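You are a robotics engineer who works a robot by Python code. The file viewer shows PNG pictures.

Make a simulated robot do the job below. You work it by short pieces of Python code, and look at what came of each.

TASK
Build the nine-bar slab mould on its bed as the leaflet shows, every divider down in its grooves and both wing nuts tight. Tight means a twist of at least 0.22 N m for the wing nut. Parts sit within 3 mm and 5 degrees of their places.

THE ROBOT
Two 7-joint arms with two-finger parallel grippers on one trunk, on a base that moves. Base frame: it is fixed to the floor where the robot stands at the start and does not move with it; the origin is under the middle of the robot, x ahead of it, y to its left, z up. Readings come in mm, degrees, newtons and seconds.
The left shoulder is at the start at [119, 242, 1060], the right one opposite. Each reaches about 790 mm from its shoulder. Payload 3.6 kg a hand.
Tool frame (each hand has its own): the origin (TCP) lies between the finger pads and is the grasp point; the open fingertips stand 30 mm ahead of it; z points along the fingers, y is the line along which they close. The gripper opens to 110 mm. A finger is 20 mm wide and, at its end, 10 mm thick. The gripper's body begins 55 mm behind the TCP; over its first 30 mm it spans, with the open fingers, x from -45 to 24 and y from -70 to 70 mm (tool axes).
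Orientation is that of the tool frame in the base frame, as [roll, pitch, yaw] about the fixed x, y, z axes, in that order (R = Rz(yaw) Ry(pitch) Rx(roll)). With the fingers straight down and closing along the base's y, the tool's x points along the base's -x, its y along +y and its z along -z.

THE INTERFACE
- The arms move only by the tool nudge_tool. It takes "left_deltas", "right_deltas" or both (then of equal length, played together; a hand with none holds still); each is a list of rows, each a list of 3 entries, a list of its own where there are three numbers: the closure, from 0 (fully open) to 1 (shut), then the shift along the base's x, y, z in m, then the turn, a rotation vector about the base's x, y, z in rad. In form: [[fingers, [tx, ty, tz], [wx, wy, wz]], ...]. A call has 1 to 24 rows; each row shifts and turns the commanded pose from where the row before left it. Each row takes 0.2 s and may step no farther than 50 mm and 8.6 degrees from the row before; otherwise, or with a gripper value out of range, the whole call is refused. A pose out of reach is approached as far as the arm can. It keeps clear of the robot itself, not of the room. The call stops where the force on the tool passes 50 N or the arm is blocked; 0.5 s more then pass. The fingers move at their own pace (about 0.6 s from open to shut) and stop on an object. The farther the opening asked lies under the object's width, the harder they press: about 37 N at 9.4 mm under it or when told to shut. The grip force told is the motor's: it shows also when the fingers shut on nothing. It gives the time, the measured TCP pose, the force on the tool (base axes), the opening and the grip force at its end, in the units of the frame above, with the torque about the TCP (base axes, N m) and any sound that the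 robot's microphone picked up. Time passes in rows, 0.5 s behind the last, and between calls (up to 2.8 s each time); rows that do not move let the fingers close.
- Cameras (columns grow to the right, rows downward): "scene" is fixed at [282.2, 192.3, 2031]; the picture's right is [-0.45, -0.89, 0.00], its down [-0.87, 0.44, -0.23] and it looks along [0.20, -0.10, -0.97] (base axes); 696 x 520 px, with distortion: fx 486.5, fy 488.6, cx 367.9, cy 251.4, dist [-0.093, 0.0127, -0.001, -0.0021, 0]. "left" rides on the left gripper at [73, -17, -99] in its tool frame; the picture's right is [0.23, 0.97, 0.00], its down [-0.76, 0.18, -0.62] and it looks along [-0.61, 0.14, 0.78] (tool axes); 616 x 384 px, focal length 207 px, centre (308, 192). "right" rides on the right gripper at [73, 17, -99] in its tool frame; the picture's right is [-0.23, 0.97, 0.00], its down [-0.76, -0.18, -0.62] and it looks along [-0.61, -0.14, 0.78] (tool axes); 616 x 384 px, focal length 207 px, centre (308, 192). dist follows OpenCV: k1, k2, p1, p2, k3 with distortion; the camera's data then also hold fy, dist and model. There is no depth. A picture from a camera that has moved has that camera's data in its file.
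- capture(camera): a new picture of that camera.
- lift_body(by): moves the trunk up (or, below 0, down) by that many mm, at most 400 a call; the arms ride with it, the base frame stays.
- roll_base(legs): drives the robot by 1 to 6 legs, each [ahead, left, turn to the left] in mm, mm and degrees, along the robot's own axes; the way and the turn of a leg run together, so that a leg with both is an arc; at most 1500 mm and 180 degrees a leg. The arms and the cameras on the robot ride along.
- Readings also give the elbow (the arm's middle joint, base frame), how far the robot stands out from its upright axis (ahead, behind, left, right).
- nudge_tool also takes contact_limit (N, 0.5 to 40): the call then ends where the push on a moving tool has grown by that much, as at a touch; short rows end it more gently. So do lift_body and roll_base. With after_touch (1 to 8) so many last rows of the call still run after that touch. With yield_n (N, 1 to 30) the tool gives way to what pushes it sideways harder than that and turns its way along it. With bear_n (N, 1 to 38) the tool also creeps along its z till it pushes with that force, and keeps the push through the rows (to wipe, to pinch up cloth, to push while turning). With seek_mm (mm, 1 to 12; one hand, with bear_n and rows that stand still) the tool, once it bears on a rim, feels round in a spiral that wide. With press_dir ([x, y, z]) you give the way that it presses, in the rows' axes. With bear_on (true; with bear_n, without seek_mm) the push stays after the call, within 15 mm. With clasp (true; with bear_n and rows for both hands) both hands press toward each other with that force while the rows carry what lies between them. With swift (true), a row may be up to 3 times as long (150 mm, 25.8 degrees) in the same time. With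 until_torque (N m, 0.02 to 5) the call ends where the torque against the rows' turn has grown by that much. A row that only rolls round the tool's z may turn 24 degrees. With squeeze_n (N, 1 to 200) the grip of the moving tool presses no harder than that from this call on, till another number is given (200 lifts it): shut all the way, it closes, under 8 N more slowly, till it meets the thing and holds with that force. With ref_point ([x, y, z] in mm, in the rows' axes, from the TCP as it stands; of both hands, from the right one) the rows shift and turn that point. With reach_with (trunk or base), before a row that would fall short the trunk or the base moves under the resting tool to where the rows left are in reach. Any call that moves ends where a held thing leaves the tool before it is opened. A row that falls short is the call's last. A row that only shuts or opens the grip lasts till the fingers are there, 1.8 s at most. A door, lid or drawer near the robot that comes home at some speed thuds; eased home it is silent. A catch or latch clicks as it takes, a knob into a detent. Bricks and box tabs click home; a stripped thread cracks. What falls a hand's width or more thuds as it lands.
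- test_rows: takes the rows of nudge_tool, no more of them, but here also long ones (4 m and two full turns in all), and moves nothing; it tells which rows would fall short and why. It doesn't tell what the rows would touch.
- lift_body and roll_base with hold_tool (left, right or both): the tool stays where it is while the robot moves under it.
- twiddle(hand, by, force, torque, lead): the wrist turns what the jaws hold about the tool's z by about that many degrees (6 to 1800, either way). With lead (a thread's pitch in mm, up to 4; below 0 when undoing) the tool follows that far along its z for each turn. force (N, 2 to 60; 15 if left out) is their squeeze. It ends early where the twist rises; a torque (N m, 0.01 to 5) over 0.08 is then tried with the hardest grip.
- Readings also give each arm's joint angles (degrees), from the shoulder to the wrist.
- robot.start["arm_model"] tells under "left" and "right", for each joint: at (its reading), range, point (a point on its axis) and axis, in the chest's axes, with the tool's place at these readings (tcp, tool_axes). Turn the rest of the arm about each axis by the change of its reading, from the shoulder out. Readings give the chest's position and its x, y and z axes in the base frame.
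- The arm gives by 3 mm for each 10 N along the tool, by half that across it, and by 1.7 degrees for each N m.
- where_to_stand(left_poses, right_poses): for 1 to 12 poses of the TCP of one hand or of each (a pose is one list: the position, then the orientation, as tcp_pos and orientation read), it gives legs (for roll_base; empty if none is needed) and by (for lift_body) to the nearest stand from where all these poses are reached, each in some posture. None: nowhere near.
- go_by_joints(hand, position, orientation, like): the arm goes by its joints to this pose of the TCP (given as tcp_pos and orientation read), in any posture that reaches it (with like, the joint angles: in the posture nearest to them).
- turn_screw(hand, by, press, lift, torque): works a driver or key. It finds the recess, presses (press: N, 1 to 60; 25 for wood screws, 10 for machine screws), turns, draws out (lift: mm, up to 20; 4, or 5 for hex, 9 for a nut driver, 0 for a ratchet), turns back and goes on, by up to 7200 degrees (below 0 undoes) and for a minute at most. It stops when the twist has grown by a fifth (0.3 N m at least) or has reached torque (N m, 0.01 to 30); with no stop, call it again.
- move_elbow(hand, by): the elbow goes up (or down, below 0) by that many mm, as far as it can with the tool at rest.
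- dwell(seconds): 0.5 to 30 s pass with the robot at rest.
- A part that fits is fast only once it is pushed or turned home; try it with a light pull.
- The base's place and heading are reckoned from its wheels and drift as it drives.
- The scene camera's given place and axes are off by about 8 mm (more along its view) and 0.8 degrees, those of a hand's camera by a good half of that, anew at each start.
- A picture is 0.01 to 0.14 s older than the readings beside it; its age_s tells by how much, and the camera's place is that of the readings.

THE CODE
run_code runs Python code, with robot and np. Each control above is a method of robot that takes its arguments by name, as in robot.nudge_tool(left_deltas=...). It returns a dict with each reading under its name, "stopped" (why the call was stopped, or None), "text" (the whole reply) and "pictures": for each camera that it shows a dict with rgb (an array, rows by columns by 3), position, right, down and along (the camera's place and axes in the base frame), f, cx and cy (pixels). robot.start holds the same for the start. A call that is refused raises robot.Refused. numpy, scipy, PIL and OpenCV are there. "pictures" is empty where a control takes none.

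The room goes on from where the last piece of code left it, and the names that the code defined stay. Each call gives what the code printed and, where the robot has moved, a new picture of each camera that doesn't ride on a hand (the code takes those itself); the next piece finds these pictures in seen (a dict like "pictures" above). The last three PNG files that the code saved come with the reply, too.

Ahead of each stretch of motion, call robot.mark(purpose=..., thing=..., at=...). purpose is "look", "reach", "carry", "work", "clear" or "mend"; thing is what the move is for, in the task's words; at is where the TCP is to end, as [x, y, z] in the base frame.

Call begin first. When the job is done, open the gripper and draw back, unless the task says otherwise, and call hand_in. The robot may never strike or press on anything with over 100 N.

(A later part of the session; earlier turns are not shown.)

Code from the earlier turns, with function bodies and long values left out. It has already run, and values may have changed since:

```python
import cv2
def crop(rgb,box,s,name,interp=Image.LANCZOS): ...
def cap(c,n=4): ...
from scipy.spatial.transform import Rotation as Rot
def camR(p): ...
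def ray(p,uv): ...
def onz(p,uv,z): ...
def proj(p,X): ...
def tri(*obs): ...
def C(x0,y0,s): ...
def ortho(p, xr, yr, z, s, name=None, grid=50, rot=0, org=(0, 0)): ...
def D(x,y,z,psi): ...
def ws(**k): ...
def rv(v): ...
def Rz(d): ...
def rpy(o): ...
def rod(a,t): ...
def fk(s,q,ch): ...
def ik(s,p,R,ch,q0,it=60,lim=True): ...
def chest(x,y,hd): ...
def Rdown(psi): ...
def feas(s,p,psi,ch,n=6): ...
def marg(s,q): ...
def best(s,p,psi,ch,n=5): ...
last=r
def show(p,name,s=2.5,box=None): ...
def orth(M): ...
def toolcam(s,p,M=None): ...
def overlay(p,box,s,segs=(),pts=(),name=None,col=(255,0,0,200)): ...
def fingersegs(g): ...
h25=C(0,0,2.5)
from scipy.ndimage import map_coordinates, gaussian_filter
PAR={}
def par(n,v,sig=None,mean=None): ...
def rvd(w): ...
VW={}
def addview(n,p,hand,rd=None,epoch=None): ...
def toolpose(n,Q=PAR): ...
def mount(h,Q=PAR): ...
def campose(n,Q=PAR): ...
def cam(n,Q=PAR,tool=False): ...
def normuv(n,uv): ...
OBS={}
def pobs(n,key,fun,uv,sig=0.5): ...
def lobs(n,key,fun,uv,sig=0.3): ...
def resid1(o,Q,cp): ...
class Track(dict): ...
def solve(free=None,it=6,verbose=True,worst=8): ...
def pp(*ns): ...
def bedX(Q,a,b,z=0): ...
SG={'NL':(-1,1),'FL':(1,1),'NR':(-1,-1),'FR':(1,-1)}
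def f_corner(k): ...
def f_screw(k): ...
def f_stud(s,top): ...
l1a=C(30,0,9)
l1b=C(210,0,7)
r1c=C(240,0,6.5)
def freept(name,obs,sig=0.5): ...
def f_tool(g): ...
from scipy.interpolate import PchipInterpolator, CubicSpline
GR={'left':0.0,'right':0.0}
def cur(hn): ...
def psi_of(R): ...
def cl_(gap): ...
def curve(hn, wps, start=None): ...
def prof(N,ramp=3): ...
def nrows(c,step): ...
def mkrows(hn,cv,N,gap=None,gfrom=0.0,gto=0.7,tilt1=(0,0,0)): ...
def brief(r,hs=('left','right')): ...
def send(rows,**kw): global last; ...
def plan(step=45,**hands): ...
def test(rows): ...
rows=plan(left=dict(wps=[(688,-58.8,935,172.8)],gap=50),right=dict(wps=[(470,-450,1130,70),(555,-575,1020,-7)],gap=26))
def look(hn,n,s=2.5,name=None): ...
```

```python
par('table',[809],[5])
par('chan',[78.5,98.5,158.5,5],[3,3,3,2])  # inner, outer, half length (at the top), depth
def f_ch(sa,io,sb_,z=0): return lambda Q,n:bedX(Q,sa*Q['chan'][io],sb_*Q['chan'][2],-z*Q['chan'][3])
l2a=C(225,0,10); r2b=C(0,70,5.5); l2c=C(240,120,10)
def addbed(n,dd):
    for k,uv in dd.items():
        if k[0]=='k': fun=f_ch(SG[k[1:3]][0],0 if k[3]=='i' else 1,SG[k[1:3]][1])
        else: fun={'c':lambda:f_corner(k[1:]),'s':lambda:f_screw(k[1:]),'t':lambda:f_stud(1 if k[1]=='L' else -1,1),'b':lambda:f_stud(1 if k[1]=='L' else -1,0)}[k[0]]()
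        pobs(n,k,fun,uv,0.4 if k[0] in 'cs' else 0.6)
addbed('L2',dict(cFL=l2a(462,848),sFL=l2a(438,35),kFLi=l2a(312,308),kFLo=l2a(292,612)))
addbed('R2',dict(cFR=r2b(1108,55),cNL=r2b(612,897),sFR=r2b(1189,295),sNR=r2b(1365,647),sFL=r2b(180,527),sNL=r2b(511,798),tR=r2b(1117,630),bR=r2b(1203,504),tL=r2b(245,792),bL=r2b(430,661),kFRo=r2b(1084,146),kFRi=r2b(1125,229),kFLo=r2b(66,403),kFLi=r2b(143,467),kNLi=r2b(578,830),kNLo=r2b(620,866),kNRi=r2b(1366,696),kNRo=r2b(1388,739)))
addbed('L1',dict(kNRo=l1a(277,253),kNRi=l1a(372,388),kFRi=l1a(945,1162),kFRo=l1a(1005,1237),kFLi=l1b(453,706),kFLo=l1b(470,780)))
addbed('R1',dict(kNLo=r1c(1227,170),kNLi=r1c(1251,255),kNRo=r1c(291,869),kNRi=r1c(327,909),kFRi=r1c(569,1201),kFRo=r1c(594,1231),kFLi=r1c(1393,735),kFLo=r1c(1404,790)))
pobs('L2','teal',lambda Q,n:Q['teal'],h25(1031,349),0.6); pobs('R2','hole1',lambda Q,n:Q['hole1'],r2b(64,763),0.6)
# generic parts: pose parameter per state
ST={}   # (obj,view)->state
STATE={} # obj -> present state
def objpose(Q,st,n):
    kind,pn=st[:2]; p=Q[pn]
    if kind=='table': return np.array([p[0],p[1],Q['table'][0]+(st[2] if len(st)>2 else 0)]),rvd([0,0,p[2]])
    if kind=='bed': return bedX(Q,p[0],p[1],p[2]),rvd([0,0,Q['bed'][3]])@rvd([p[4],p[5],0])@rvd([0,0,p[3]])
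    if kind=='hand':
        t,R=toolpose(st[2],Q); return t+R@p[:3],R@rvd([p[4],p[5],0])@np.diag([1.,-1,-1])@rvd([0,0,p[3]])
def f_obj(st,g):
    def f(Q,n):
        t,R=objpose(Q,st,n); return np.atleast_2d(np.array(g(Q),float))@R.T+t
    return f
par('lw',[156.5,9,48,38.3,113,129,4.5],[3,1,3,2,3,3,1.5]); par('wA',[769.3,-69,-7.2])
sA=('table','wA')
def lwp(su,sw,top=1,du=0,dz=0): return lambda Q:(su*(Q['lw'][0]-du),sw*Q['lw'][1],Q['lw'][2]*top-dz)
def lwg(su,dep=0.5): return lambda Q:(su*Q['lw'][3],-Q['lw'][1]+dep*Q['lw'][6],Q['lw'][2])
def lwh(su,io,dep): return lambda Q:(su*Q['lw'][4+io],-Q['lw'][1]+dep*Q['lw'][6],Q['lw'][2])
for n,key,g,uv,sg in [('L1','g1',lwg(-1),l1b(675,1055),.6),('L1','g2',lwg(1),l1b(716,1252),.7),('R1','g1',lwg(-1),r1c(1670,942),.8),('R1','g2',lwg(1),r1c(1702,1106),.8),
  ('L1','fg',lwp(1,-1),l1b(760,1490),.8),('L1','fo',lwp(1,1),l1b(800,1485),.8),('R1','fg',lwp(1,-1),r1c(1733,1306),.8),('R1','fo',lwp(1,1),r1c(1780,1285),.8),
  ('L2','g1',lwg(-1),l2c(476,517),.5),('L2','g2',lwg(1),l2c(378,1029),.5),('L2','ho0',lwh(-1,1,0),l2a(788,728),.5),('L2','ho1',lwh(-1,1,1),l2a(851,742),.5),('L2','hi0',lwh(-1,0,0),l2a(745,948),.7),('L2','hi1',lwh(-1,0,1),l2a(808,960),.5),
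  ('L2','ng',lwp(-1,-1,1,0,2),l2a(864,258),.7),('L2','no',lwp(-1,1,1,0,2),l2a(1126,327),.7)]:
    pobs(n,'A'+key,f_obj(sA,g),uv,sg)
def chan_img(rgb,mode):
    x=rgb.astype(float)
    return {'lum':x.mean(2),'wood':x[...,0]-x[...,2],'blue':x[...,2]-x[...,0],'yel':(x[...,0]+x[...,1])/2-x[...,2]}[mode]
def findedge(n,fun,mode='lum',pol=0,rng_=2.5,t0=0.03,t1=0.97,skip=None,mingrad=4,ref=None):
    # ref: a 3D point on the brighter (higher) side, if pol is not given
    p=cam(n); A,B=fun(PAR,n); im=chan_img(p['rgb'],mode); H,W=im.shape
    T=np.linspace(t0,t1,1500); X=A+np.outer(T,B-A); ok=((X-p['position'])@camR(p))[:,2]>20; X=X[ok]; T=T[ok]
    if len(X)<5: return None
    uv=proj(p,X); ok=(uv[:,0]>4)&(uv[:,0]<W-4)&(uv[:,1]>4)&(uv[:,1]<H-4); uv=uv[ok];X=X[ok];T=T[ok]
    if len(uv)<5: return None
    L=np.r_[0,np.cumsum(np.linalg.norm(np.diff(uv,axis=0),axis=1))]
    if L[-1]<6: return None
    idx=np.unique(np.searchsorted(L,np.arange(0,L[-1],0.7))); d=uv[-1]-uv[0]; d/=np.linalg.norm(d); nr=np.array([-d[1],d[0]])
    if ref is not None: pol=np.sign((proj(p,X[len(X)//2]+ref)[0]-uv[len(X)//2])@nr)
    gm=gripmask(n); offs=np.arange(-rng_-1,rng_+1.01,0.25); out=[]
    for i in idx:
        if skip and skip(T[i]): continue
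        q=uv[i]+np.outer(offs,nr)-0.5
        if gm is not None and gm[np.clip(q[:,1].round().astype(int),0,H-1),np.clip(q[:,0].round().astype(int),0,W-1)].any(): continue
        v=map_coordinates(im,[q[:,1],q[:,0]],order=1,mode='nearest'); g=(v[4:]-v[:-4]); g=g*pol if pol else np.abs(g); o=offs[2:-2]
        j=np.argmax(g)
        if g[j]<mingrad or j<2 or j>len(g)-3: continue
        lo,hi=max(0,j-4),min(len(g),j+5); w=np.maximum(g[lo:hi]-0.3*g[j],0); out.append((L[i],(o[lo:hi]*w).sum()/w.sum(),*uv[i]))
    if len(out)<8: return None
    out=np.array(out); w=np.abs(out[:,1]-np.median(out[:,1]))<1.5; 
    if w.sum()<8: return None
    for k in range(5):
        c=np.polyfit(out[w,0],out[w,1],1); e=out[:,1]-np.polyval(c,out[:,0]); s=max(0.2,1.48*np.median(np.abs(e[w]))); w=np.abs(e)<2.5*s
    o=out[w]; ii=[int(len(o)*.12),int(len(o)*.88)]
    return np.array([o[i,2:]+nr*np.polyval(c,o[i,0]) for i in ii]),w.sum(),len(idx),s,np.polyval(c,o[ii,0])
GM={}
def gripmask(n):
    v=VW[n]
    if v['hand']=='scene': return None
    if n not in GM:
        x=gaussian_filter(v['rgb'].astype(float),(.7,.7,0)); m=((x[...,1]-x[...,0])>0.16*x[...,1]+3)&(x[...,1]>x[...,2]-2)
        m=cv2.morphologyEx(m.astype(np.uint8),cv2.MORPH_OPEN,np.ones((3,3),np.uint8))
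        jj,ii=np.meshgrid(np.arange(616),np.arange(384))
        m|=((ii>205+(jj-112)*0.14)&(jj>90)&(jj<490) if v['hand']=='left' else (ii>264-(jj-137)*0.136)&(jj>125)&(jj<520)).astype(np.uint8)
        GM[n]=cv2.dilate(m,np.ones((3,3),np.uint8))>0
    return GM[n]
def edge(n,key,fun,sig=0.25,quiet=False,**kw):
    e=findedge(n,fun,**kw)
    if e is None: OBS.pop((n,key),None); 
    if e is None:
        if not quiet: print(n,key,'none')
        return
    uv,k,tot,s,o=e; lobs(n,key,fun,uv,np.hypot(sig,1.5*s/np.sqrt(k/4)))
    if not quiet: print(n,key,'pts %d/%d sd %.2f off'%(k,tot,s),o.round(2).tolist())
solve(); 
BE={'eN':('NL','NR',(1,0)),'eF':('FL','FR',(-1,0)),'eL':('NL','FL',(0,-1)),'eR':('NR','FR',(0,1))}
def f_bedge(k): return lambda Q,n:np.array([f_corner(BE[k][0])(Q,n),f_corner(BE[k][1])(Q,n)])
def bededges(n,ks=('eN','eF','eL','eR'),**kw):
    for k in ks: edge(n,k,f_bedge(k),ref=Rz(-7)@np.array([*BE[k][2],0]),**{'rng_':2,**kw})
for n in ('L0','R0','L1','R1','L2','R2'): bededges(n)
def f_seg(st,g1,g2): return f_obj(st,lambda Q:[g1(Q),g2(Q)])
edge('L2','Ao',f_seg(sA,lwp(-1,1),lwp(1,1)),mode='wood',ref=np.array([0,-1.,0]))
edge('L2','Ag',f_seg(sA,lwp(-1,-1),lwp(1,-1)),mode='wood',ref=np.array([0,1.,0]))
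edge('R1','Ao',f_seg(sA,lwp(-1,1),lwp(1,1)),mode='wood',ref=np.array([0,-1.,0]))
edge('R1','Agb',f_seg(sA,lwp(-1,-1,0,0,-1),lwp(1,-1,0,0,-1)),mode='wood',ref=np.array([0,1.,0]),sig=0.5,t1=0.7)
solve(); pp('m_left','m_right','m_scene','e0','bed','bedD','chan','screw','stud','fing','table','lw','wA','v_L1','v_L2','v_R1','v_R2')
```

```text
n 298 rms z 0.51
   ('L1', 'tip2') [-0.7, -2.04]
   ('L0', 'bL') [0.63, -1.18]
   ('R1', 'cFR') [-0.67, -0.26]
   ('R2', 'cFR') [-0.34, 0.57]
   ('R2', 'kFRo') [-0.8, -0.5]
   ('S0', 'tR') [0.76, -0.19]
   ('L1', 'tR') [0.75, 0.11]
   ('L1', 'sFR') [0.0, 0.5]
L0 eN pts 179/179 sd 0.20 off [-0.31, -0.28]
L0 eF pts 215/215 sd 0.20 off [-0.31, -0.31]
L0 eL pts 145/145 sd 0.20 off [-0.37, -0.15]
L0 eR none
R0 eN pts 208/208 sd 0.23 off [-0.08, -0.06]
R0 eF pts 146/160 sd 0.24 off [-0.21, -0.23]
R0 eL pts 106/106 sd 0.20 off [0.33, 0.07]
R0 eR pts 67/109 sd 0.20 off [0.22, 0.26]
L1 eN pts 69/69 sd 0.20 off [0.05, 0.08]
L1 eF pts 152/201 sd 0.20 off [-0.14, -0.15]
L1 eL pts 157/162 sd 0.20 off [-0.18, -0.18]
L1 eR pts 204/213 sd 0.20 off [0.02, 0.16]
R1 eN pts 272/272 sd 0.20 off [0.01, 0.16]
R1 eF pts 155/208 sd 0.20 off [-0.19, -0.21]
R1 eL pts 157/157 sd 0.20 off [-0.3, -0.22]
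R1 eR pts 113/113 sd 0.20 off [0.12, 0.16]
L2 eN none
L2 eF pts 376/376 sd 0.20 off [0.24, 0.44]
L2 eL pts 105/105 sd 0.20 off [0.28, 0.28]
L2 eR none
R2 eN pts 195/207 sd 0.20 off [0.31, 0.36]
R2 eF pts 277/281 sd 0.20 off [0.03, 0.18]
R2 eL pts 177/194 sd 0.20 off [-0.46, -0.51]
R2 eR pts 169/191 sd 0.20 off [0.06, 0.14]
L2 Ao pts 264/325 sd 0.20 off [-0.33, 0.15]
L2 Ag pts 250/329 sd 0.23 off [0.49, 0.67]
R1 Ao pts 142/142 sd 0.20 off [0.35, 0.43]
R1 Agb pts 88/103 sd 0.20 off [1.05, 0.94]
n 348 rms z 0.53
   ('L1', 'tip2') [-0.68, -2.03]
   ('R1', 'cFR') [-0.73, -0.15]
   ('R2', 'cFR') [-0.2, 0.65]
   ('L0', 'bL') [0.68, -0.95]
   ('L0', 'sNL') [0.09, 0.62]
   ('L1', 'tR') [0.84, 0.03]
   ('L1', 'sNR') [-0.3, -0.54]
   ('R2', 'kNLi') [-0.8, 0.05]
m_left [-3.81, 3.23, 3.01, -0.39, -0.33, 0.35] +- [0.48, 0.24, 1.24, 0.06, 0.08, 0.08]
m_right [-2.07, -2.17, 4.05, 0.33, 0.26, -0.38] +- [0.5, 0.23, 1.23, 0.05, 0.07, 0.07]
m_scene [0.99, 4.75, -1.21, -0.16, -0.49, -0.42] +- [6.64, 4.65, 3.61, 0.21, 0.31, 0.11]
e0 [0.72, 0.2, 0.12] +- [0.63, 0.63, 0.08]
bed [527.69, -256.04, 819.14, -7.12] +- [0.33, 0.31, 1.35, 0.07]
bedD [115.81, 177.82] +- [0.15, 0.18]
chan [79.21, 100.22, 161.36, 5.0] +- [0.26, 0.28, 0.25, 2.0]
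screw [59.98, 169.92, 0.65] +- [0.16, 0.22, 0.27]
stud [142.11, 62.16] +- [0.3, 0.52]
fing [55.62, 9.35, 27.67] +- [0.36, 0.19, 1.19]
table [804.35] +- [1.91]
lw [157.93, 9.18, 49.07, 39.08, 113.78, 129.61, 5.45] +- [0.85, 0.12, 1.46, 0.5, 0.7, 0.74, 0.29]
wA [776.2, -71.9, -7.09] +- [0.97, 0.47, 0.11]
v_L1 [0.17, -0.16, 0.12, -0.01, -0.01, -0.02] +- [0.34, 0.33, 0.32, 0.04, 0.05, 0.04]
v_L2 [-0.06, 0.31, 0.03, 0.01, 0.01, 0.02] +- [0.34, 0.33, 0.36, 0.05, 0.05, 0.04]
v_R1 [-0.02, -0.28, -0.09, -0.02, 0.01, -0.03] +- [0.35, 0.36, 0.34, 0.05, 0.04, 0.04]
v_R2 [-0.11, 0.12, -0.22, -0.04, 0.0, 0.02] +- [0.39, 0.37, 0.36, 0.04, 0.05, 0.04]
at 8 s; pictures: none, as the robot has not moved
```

```python
_res=resid1; _cp=campose
par('k_left',[0,0],[1.5,1.0]); par('k_right',[0,0],[1.5,1.0]); par('k_scene',[0,0],[1.5,1.0])
def campose(n,Q=PAR):
    Q['k_'+VW[n]['hand']]; return _cp(n,Q)
def resid1(o,Q,cp):
    kind,n,fun,m,sig=o; k=Q['k_'+VW[n]['hand']]; m=m*(1-k[0]/100-k[1]/100*(m**2).sum(1,keepdims=True))
    return _res((kind,n,fun,m,sig),Q,cp)
sav={k:v.copy() for k,v in PAR.items()}
solve(); pp('k_left','k_right','k_scene','m_left','m_right','bed','bedD','chan','stud','fing','table','lw','wA')
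resid1=_res; campose=_cp; PAR.update(sav)
def lwsegs(st,n,d='lw'):
    f=lambda *g:f_obj(st,lambda Q:[x(Q) for x in g])(PAR,n); o=[]
    for top in (0,1):
        for s in (-1,1): o+=[f(lwp(-1,s,top),lwp(1,s,top)),f(lwp(s,-1,top),lwp(s,1,top))]
    for su in (-1,1):
        for sw in (-1,1): o.append(f(lwp(su,sw,0),lwp(su,sw,1)))
        o+=[f(lwh(su,0,0),lwh(su,0,1)),f(lwh(su,1,0),lwh(su,1,1)),f(lwg(su,0),lwg(su,1))]
    return o
def bedsegs():
    o=[f_bedge(k)(PAR,None) for k in BE]
    for sa in (-1,1):
        for io in (0,1): o.append([f_ch(sa,io,1)(PAR,0),f_ch(sa,io,-1)(PAR,0)])
        for s in (-1,1): o.append([f_ch(sa,0,s)(PAR,0),f_ch(sa,1,s)(PAR,0)])
        o.append([f_stud(sa,0)(PAR,0),f_stud(sa,1)(PAR,0)])
    return o
overlay(cam('L2'),(150,0,380,240),5.5,lwsegs(sA,'L2')+bedsegs(),name='a.png')
overlay(cam('R1'),(370,0,530,215),6,lwsegs(sA,'R1')+bedsegs(),name='b.png')
```

```text
n 348 rms z 0.53
   ('L1', 'tip2') [-0.53, -1.93]
   ('R2', 'cFR') [-0.19, 0.75]
   ('R1', 'cFR') [-0.7, -0.15]
   ('L0', 'bL') [0.68, -0.96]
   ('L0', 'sNL') [0.11, 0.63]
   ('L1', 'tR') [0.87, 0.05]
   ('L1', 'sNR') [-0.26, -0.54]
   ('R2', 'kNLi') [-0.78, 0.04]
k_left [0.41, 0.04] +- [0.28, 0.1]
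k_right [0.37, 0.14] +- [0.23, 0.1]
k_scene [0.18, 0.11] +- [0.73, 0.92]
m_left [-2.96, 3.07, 2.16, -0.35, -0.33, 0.34] +- [0.67, 0.26, 1.33, 0.07, 0.09, 0.08]
m_right [-1.15, -1.98, 3.19, 0.34, 0.23, -0.41] +- [0.72, 0.25, 1.32, 0.05, 0.08, 0.08]
bed [527.63, -256.11, 819.21, -7.07] +- [0.34, 0.32, 1.37, 0.08]
bedD [115.76, 177.58] +- [0.17, 0.22]
chan [79.16, 100.17, 161.12, 5.0] +- [0.27, 0.29, 0.28, 2.0]
stud [141.93, 62.18] +- [0.32, 0.52]
fing [56.03, 9.42, 28.12] +- [0.42, 0.2, 1.22]
table [803.92] +- [1.94]
lw [158.22, 9.2, 49.07, 39.05, 113.89, 129.79, 5.47] +- [0.87, 0.12, 1.48, 0.51, 0.72, 0.76, 0.3]
wA [776.14, -72.07, -7.09] +- [0.99, 0.5, 0.11]
at 8 s; pictures: a.png, b.png
```

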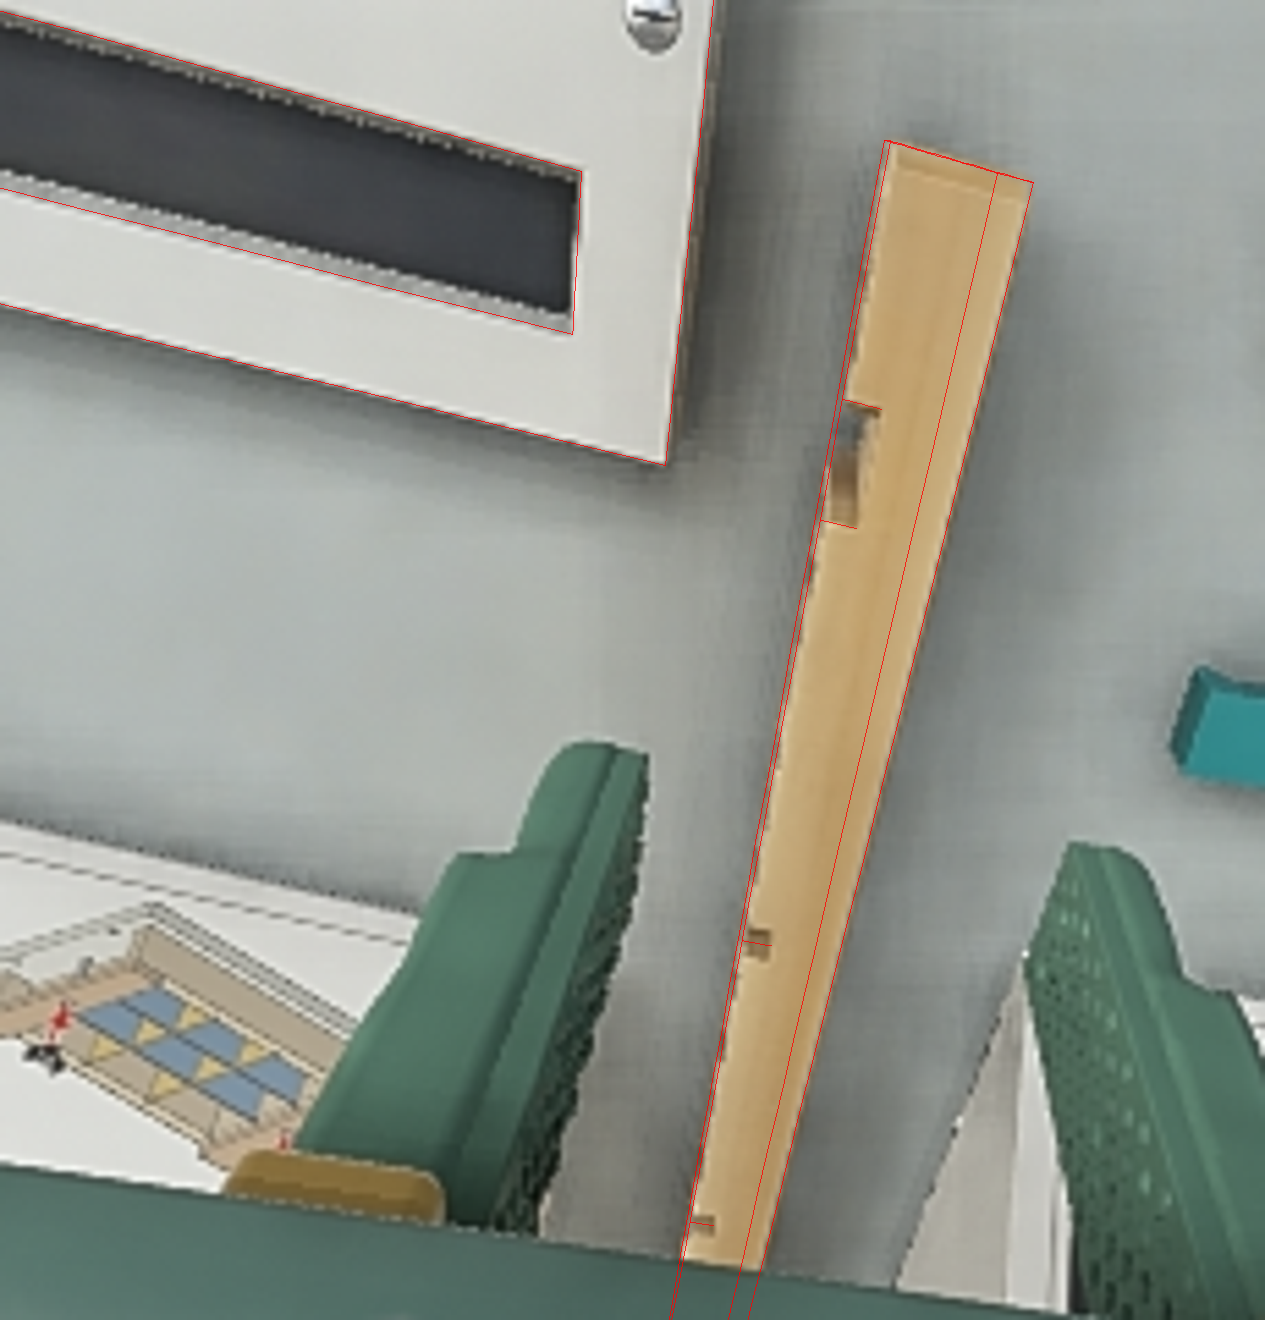

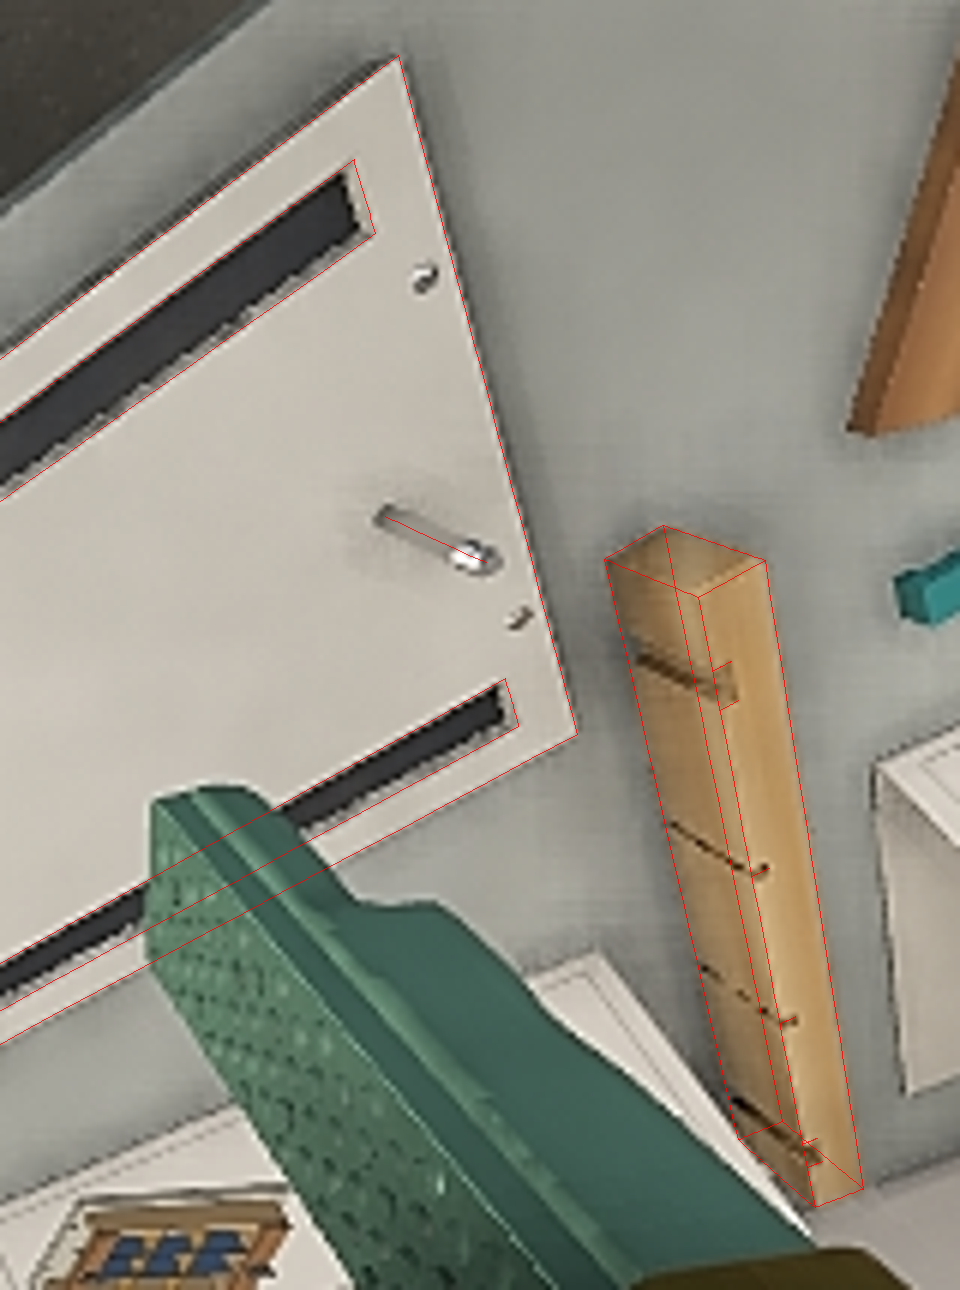

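```python
pp('lf1','lf2','lf5')
def fused(n): return toolpose(n)
def go(hn,wps,start=None,step=45,send_kw={},**k):
    cv=curve(hn,wps,start); rows={hn:mkrows(hn,cv,nrows(cv[1],step),**k)}
    return send(rows,**send_kw)
t,R=objpose(PAR,sA,None); g=t+R@[-22,0,0]; g[2]=858; print(g)
robot.mark(purpose='reach',thing='long wall',at=g.round().tolist())
r=go('left',[(g[0]-14,g[1]+1.7,890,172.9),(*g,172.9)],start=toolpose('L2'),step=25,gap=36)
look('left','L3'); overlay(cam('L3'),(130,0,480,260),4,lwsegs(sA,'L3'),name='a.png'); print(toolpose('L3')[0])
```

```text
lf1 [774.94, -115.99, 809.0] +- [2.31, 1.05, 3.25]
lf2 [767.08, -10.61, 802.92] +- [2.12, 1.12, 3.01]
lf5 [971.64, 383.99, 1065.88] +- [2.8, 2.25, 2.4]
[754.4 -69.2 858. ]
t 9.7 stopped: None
left [754.0, -69.2, 857.1] [-179.9, -0.1, 172.9] F [-0.2, -0.5, 0.1] T [0.01, -0.03, -0.01] gap 36.1 0.1 
     q [116.2, 49.2, -106.9, 97.1, -113.4, 96.1, -139.3] elb [665.0, 202.3, 1093.4]
  | left joints allow a turn about the tool's z of: [30.0, -340.0]
chest [221.1, -71.7, 1066.5] [137.4, -20.9, -30.5]
[754.7 -68.8 857.2]
at 10 s; pictures: scene, a.png
```

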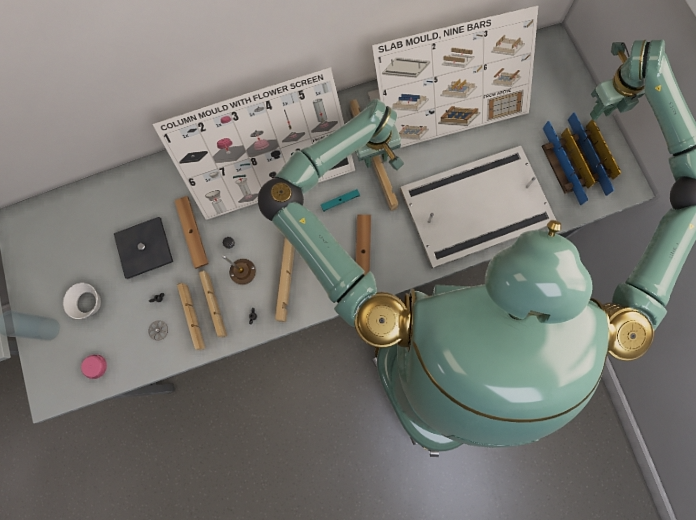

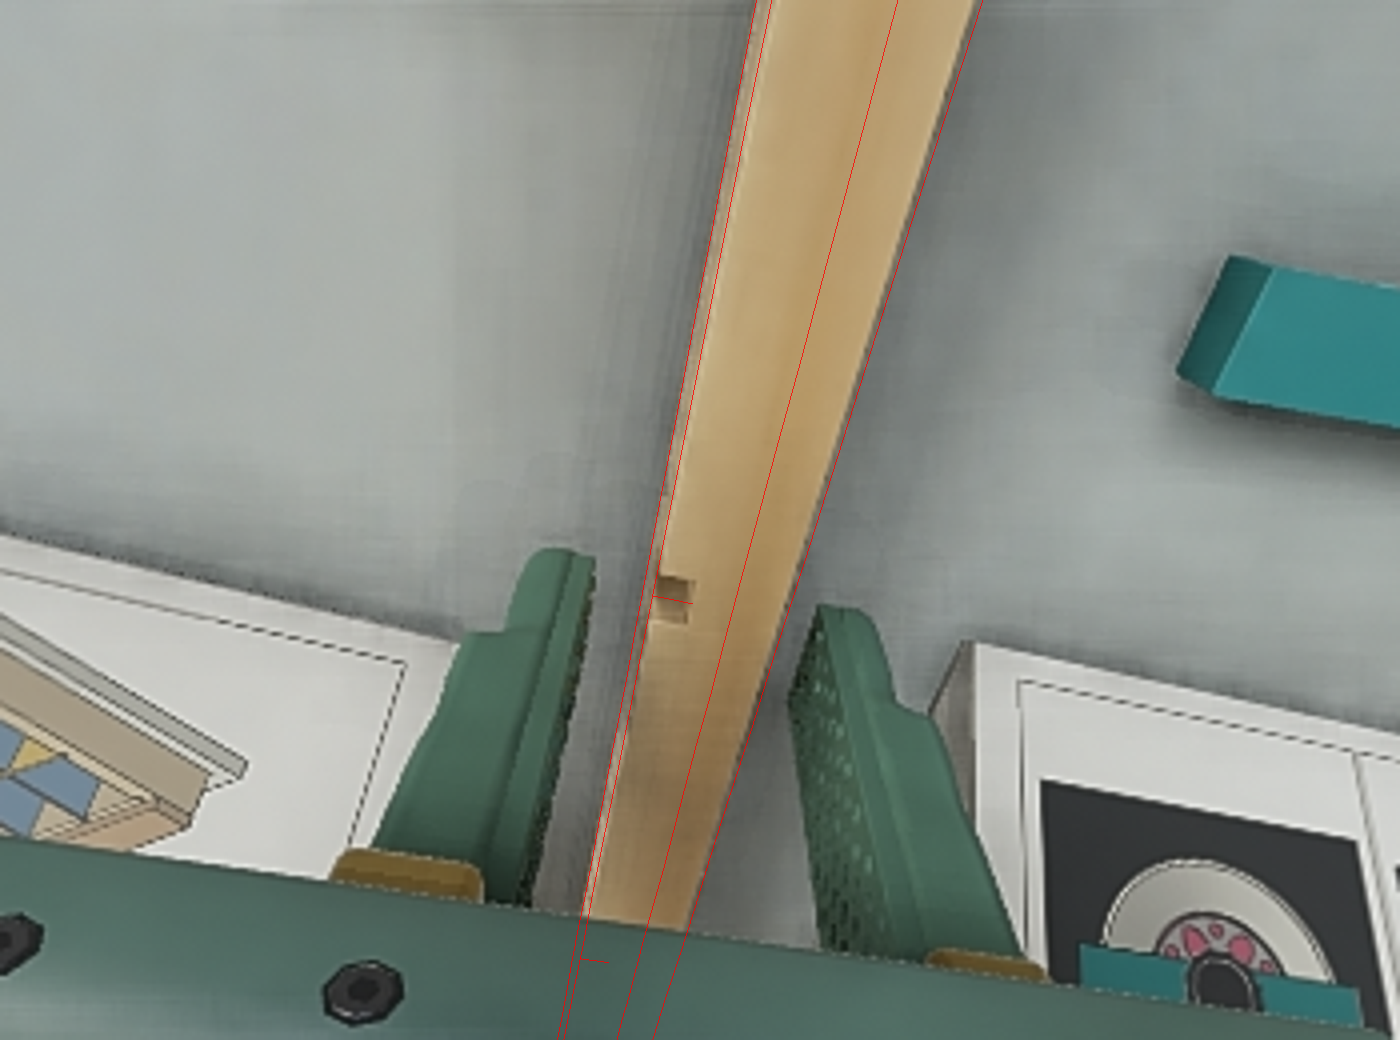

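```python
l3=C(130,0,4)
pobs('L3','Ag1',f_obj(sA,lwg(-1)),l3(672,600),0.6)
edge('L3','Ao',f_seg(sA,lwp(-1,1),lwp(1,1)),mode='wood',ref=np.array([0,-1.,0]))
pobs('L3','lf2',lambda Q,n:Q['lf2'],l3(975,641),0.8)
def grip(hn,gap,n=1,**kw): return send({hn:[[cl_(gap),[0,0,0],[0,0,0]]]*n},**kw)
r=grip('left',0)
look('left','L4'); overlay(cam('L4'),(130,0,480,260),4,lwsegs(sA,'L4'),name='a.png'); print(toolpose('L4')[0])
t,R=toolpose('L4')
wpsA=[(t[0],t[1],t[2]+22,172.9),(715,-66,920,172.9),(610,-70,955,178),(500,-185,955,230),(440,-260,930,262),(436,-266.7,886,262.9)]
cv=curve('left',wpsA,(t,R)); rows={'left':mkrows('left',cv,nrows(cv[1],40))}; test(rows)
```

```text
L3 Ao pts 338/448 sd 0.20 off [1.46, 0.88]
t 10.3 stopped: None
left [753.6, -69.2, 857.2] [180.0, -0.1, 172.9] F [0.2, -0.2, -0.4] T [0.01, 0.02, 0.01] gap 17.5 36.9 
     q [116.2, 49.3, -106.9, 97.2, -113.5, 96.1, -139.2] elb [665.0, 202.3, 1093.4]
  | left joints allow a turn about the tool's z of: [30.0, -340.0]
chest [221.2, -71.7, 1066.5] [137.4, -20.9, -30.5]
[754.3 -68.7 857.3]
21 rows: every row is in reach
at 10 s; pictures: scene, a.png
```

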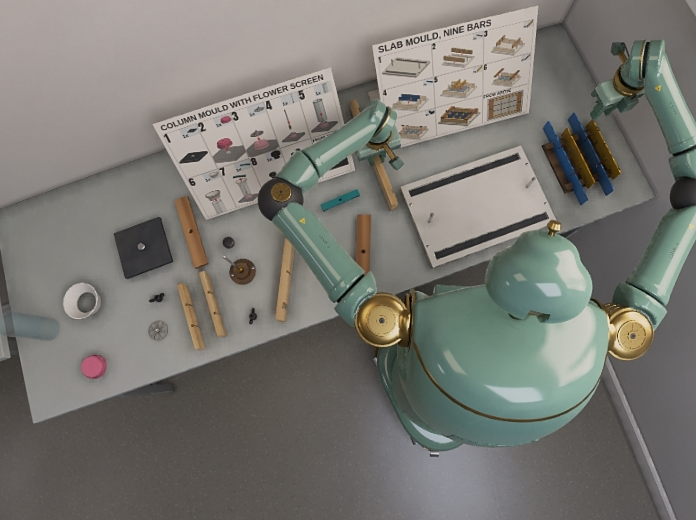

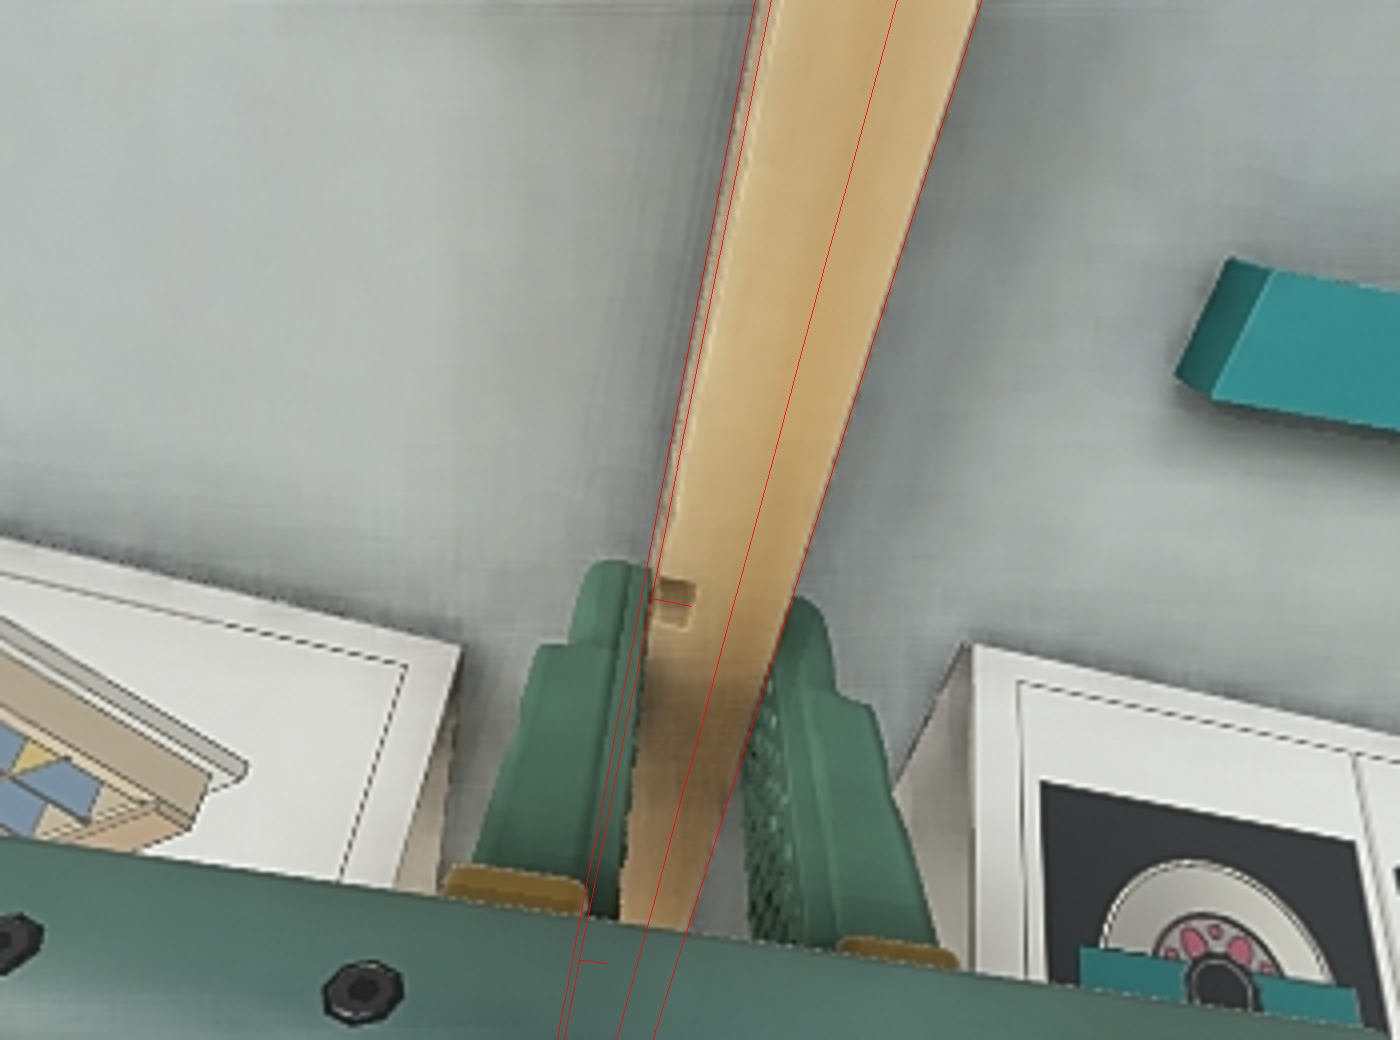

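```python
robot.mark(purpose='carry',thing='long wall',at=[436,-267,886])
r=send(rows)
look('left','L5'); look('right','R5'); look('scene','S5')
show(cam('L5'),'a.png'); show(cam('R5'),'b.png',5.5,(0,70,290,250)); print(toolpose('L5')[0])
```

```text
t 14.9 stopped: None
left [434.1, -267.4, 887.3] [-180.0, 0.3, -97.1] F [0.2, -0.8, -1.6] T [-0.03, 0.0, 0.0] gap 17.5 36.6 
     q [111.3, 2.3, -91.2, 107.5, -118.9, 106.3, 4.9] elb [620.4, -44.4, 1086.9]
  | left joints allow a turn about the tool's z of: [180.0, -190.0]
chest [222.2, -72.9, 1066.3] [137.4, -20.9, -30.5]
[ 434.7 -266.9  886.9]
at 15 s; pictures: scene, a.png, b.png
```

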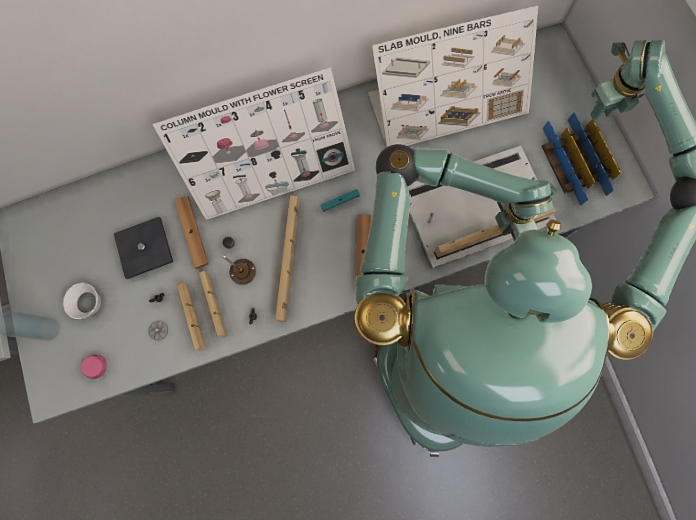

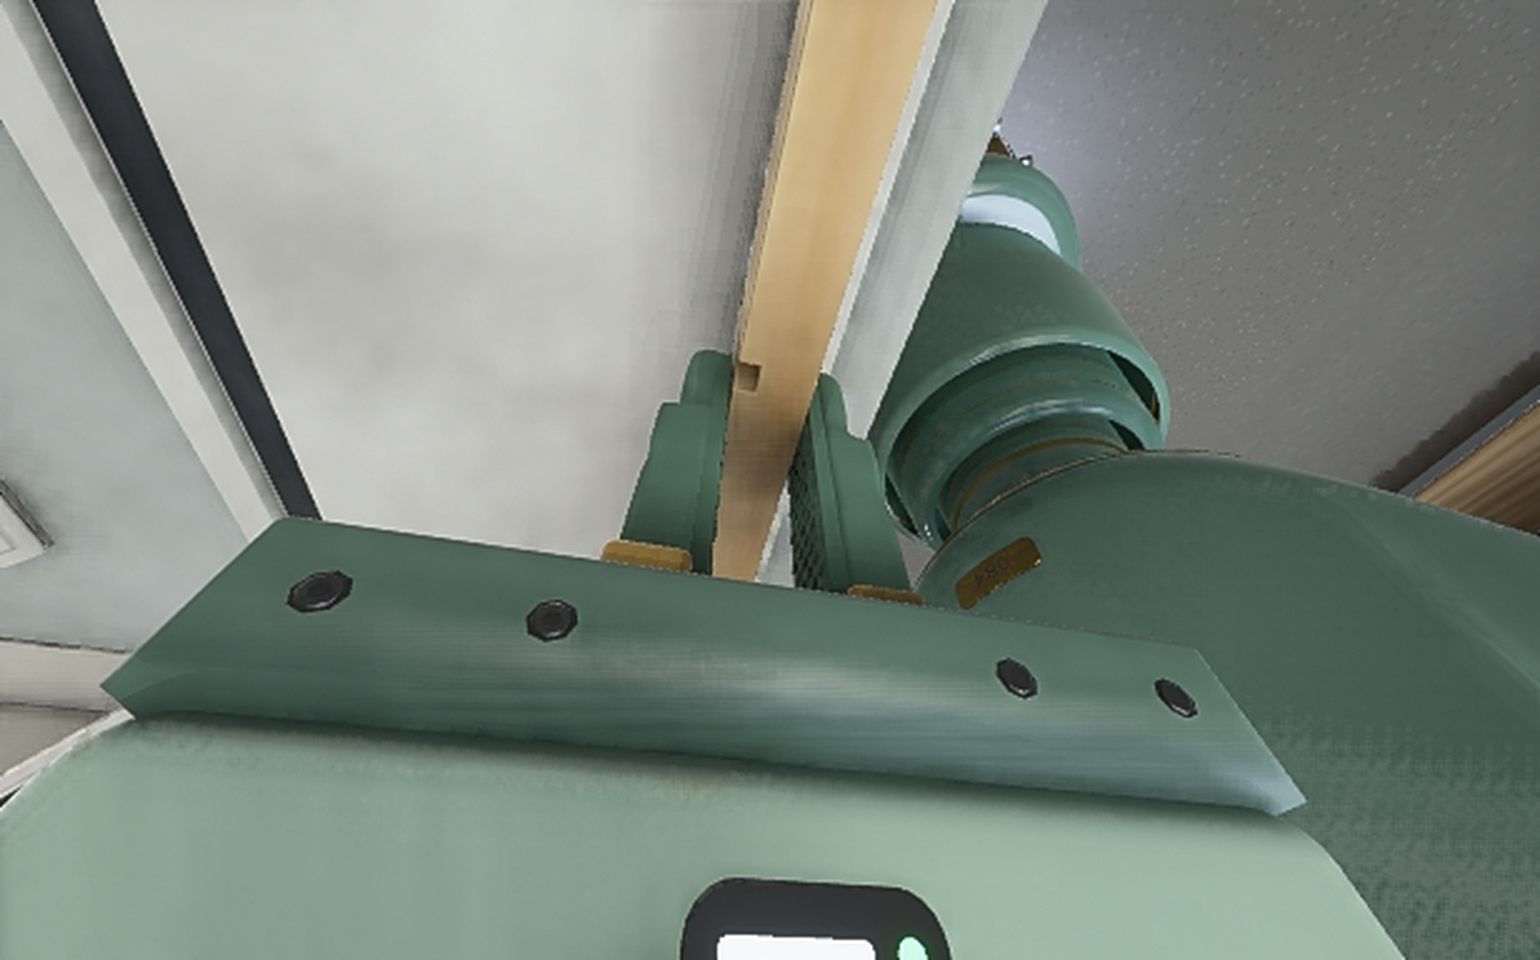

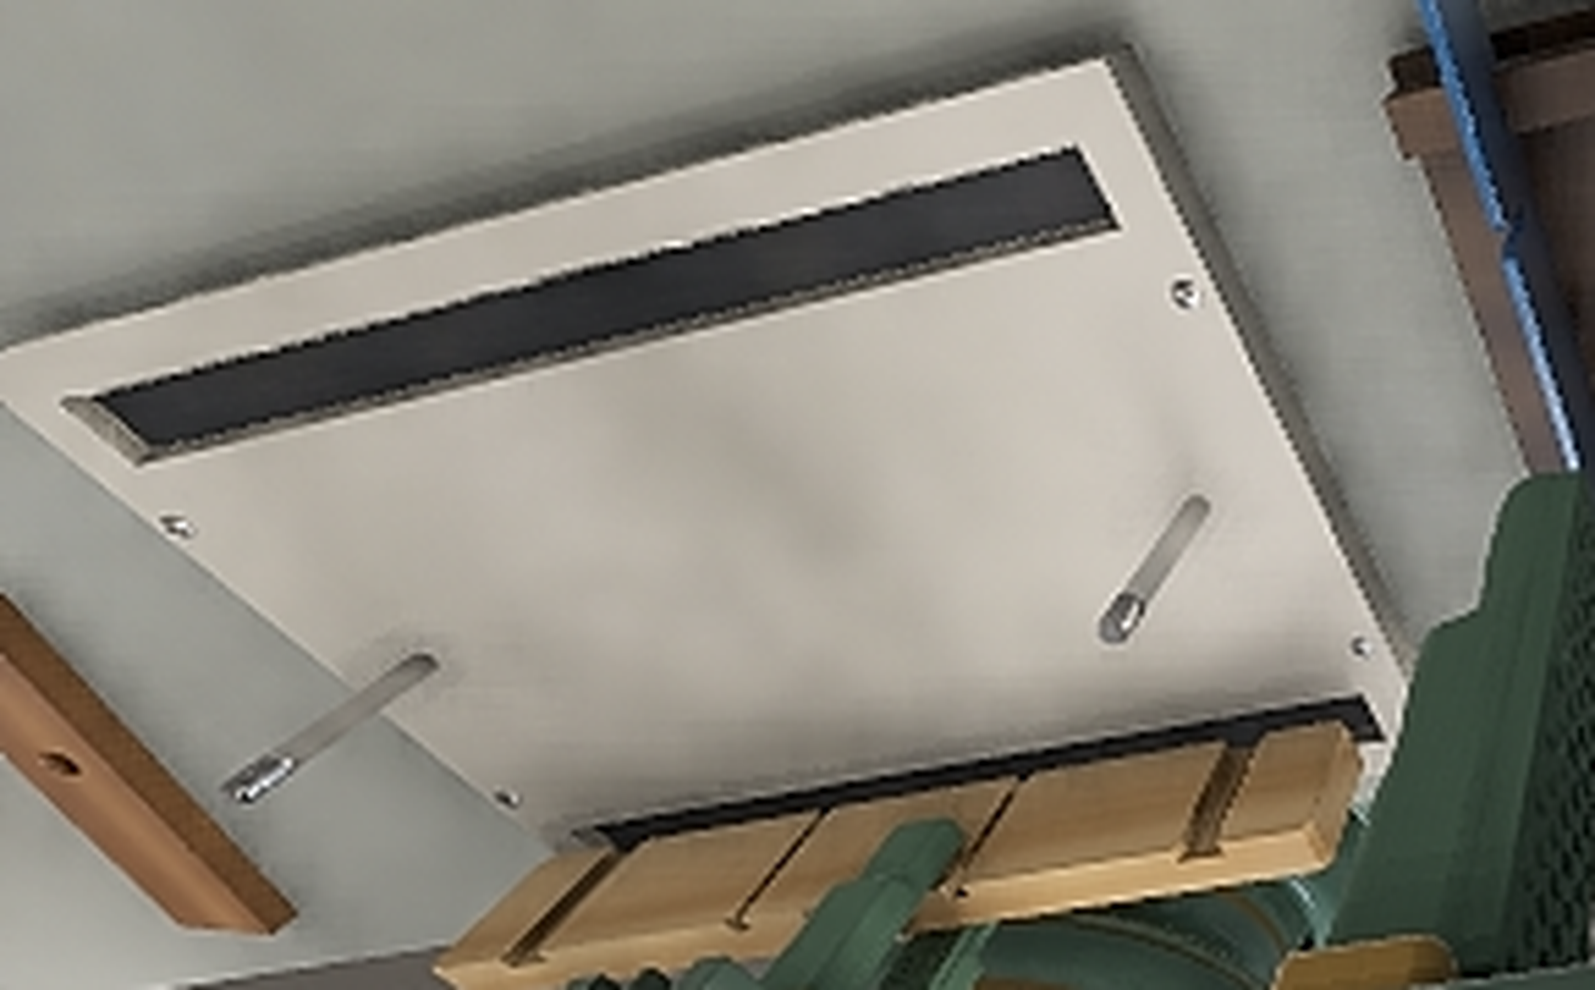

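```python
def pose_in_bed(t,R):
    b=PAR['bed']; Rb=Rz(b[3]); p=Rb.T@(t-b[:3]); Rr=Rb.T@R
    yaw=np.degrees(np.arctan2(Rr[1,0],Rr[0,0])); tl=np.degrees(Rot.from_matrix(Rr@Rz(yaw).T).as_rotvec())
    return np.r_[p,yaw,tl[:2]]
par('hA',[-22,0,53,180,0,0],[3,0.4,3,0.3,0.3,0.6])
hA4=('hand','hA','L4'); hA5=('hand','hA','L5')
bededges('R5'); bededges('L5',('eN','eF'),rng_=3)
addbed('R5',dict(sFR=r2b(1185,294),sNR=r2b(1361,646),sFL=r2b(176,526),sNL=r2b(507,797),tR=r2b(1113,628),bR=r2b(1198,504),tL=r2b(241,791),bL=r2b(426,661)))
pobs('L4','lf2',lambda Q,n:Q['lf2'],l3(974,644),0.8); pobs('L4','lf1',lambda Q,n:Q['lf1'],l3(461,647),0.8)
pobs('L4','Ag1',f_obj(hA4,lwg(-1)),l3(674,603),0.6)
edge('L4','Ao',f_seg(hA4,lwp(-1,1),lwp(1,1)),mode='wood',ref=np.array([0,-1.,0]))
edge('L5','Ao',f_seg(hA5,lwp(-1,1),lwp(1,1)),mode='wood',ref=np.array([1.,0,0]))
solve(worst=4)
overlay(cam('L5'),(240,0,400,245),5.5,lwsegs(hA5,'L5')+bedsegs(),name='a.png')
overlay(cam('R5'),(70,185,260,260),8,lwsegs(hA5,'R5')+bedsegs(),name='b.png')
show(cam('R5'),'c.png',8,(70,185,260,260))
pp('hA','m_left','m_right','bed'); print(pose_in_bed(*objpose(PAR,hA5,None)).round(2).tolist())
```

```text
R5 eN pts 80/207 sd 0.90 off [1.3, -0.88]
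R5 eF pts 277/279 sd 0.20 off [0.25, 0.55]
R5 eL pts 148/193 sd 0.20 off [-0.36, -0.32]
R5 eR pts 170/192 sd 0.20 off [0.12, 0.31]
L5 eN pts 253/388 sd 0.22 off [1.45, 2.67]
L5 eF pts 238/300 sd 0.20 off [1.87, 2.64]
L4 Ao pts 261/448 sd 0.20 off [1.55, 0.88]
L5 Ao pts 277/448 sd 0.20 off [1.51, 0.96]
n 392 rms z 0.56
   ('R5', 'eN') [1.06, -1.12]
   ('L1', 'tip2') [-0.61, -1.89]
   ('R1', 'cFR') [-0.77, -0.13]
   ('R2', 'cFR') [-0.11, 0.73]
hA [-22.76, -0.13, 54.36, 180.0, -0.06, 0.04] +- [1.17, 0.32, 1.89, 0.14, 0.28, 0.54]
m_left [-3.59, 3.23, 2.57, -0.34, -0.31, 0.35] +- [0.39, 0.21, 1.17, 0.06, 0.07, 0.07]
m_right [-1.87, -2.18, 3.66, 0.32, 0.25, -0.41] +- [0.41, 0.21, 1.16, 0.04, 0.06, 0.06]
bed [527.15, -256.16, 819.5, -7.11] +- [0.23, 0.26, 1.24, 0.06]
[-89.4, 0.9, 13.29, 90.02, 0.23, 0.04]
at 15 s; pictures: a.png, b.png, c.png
```

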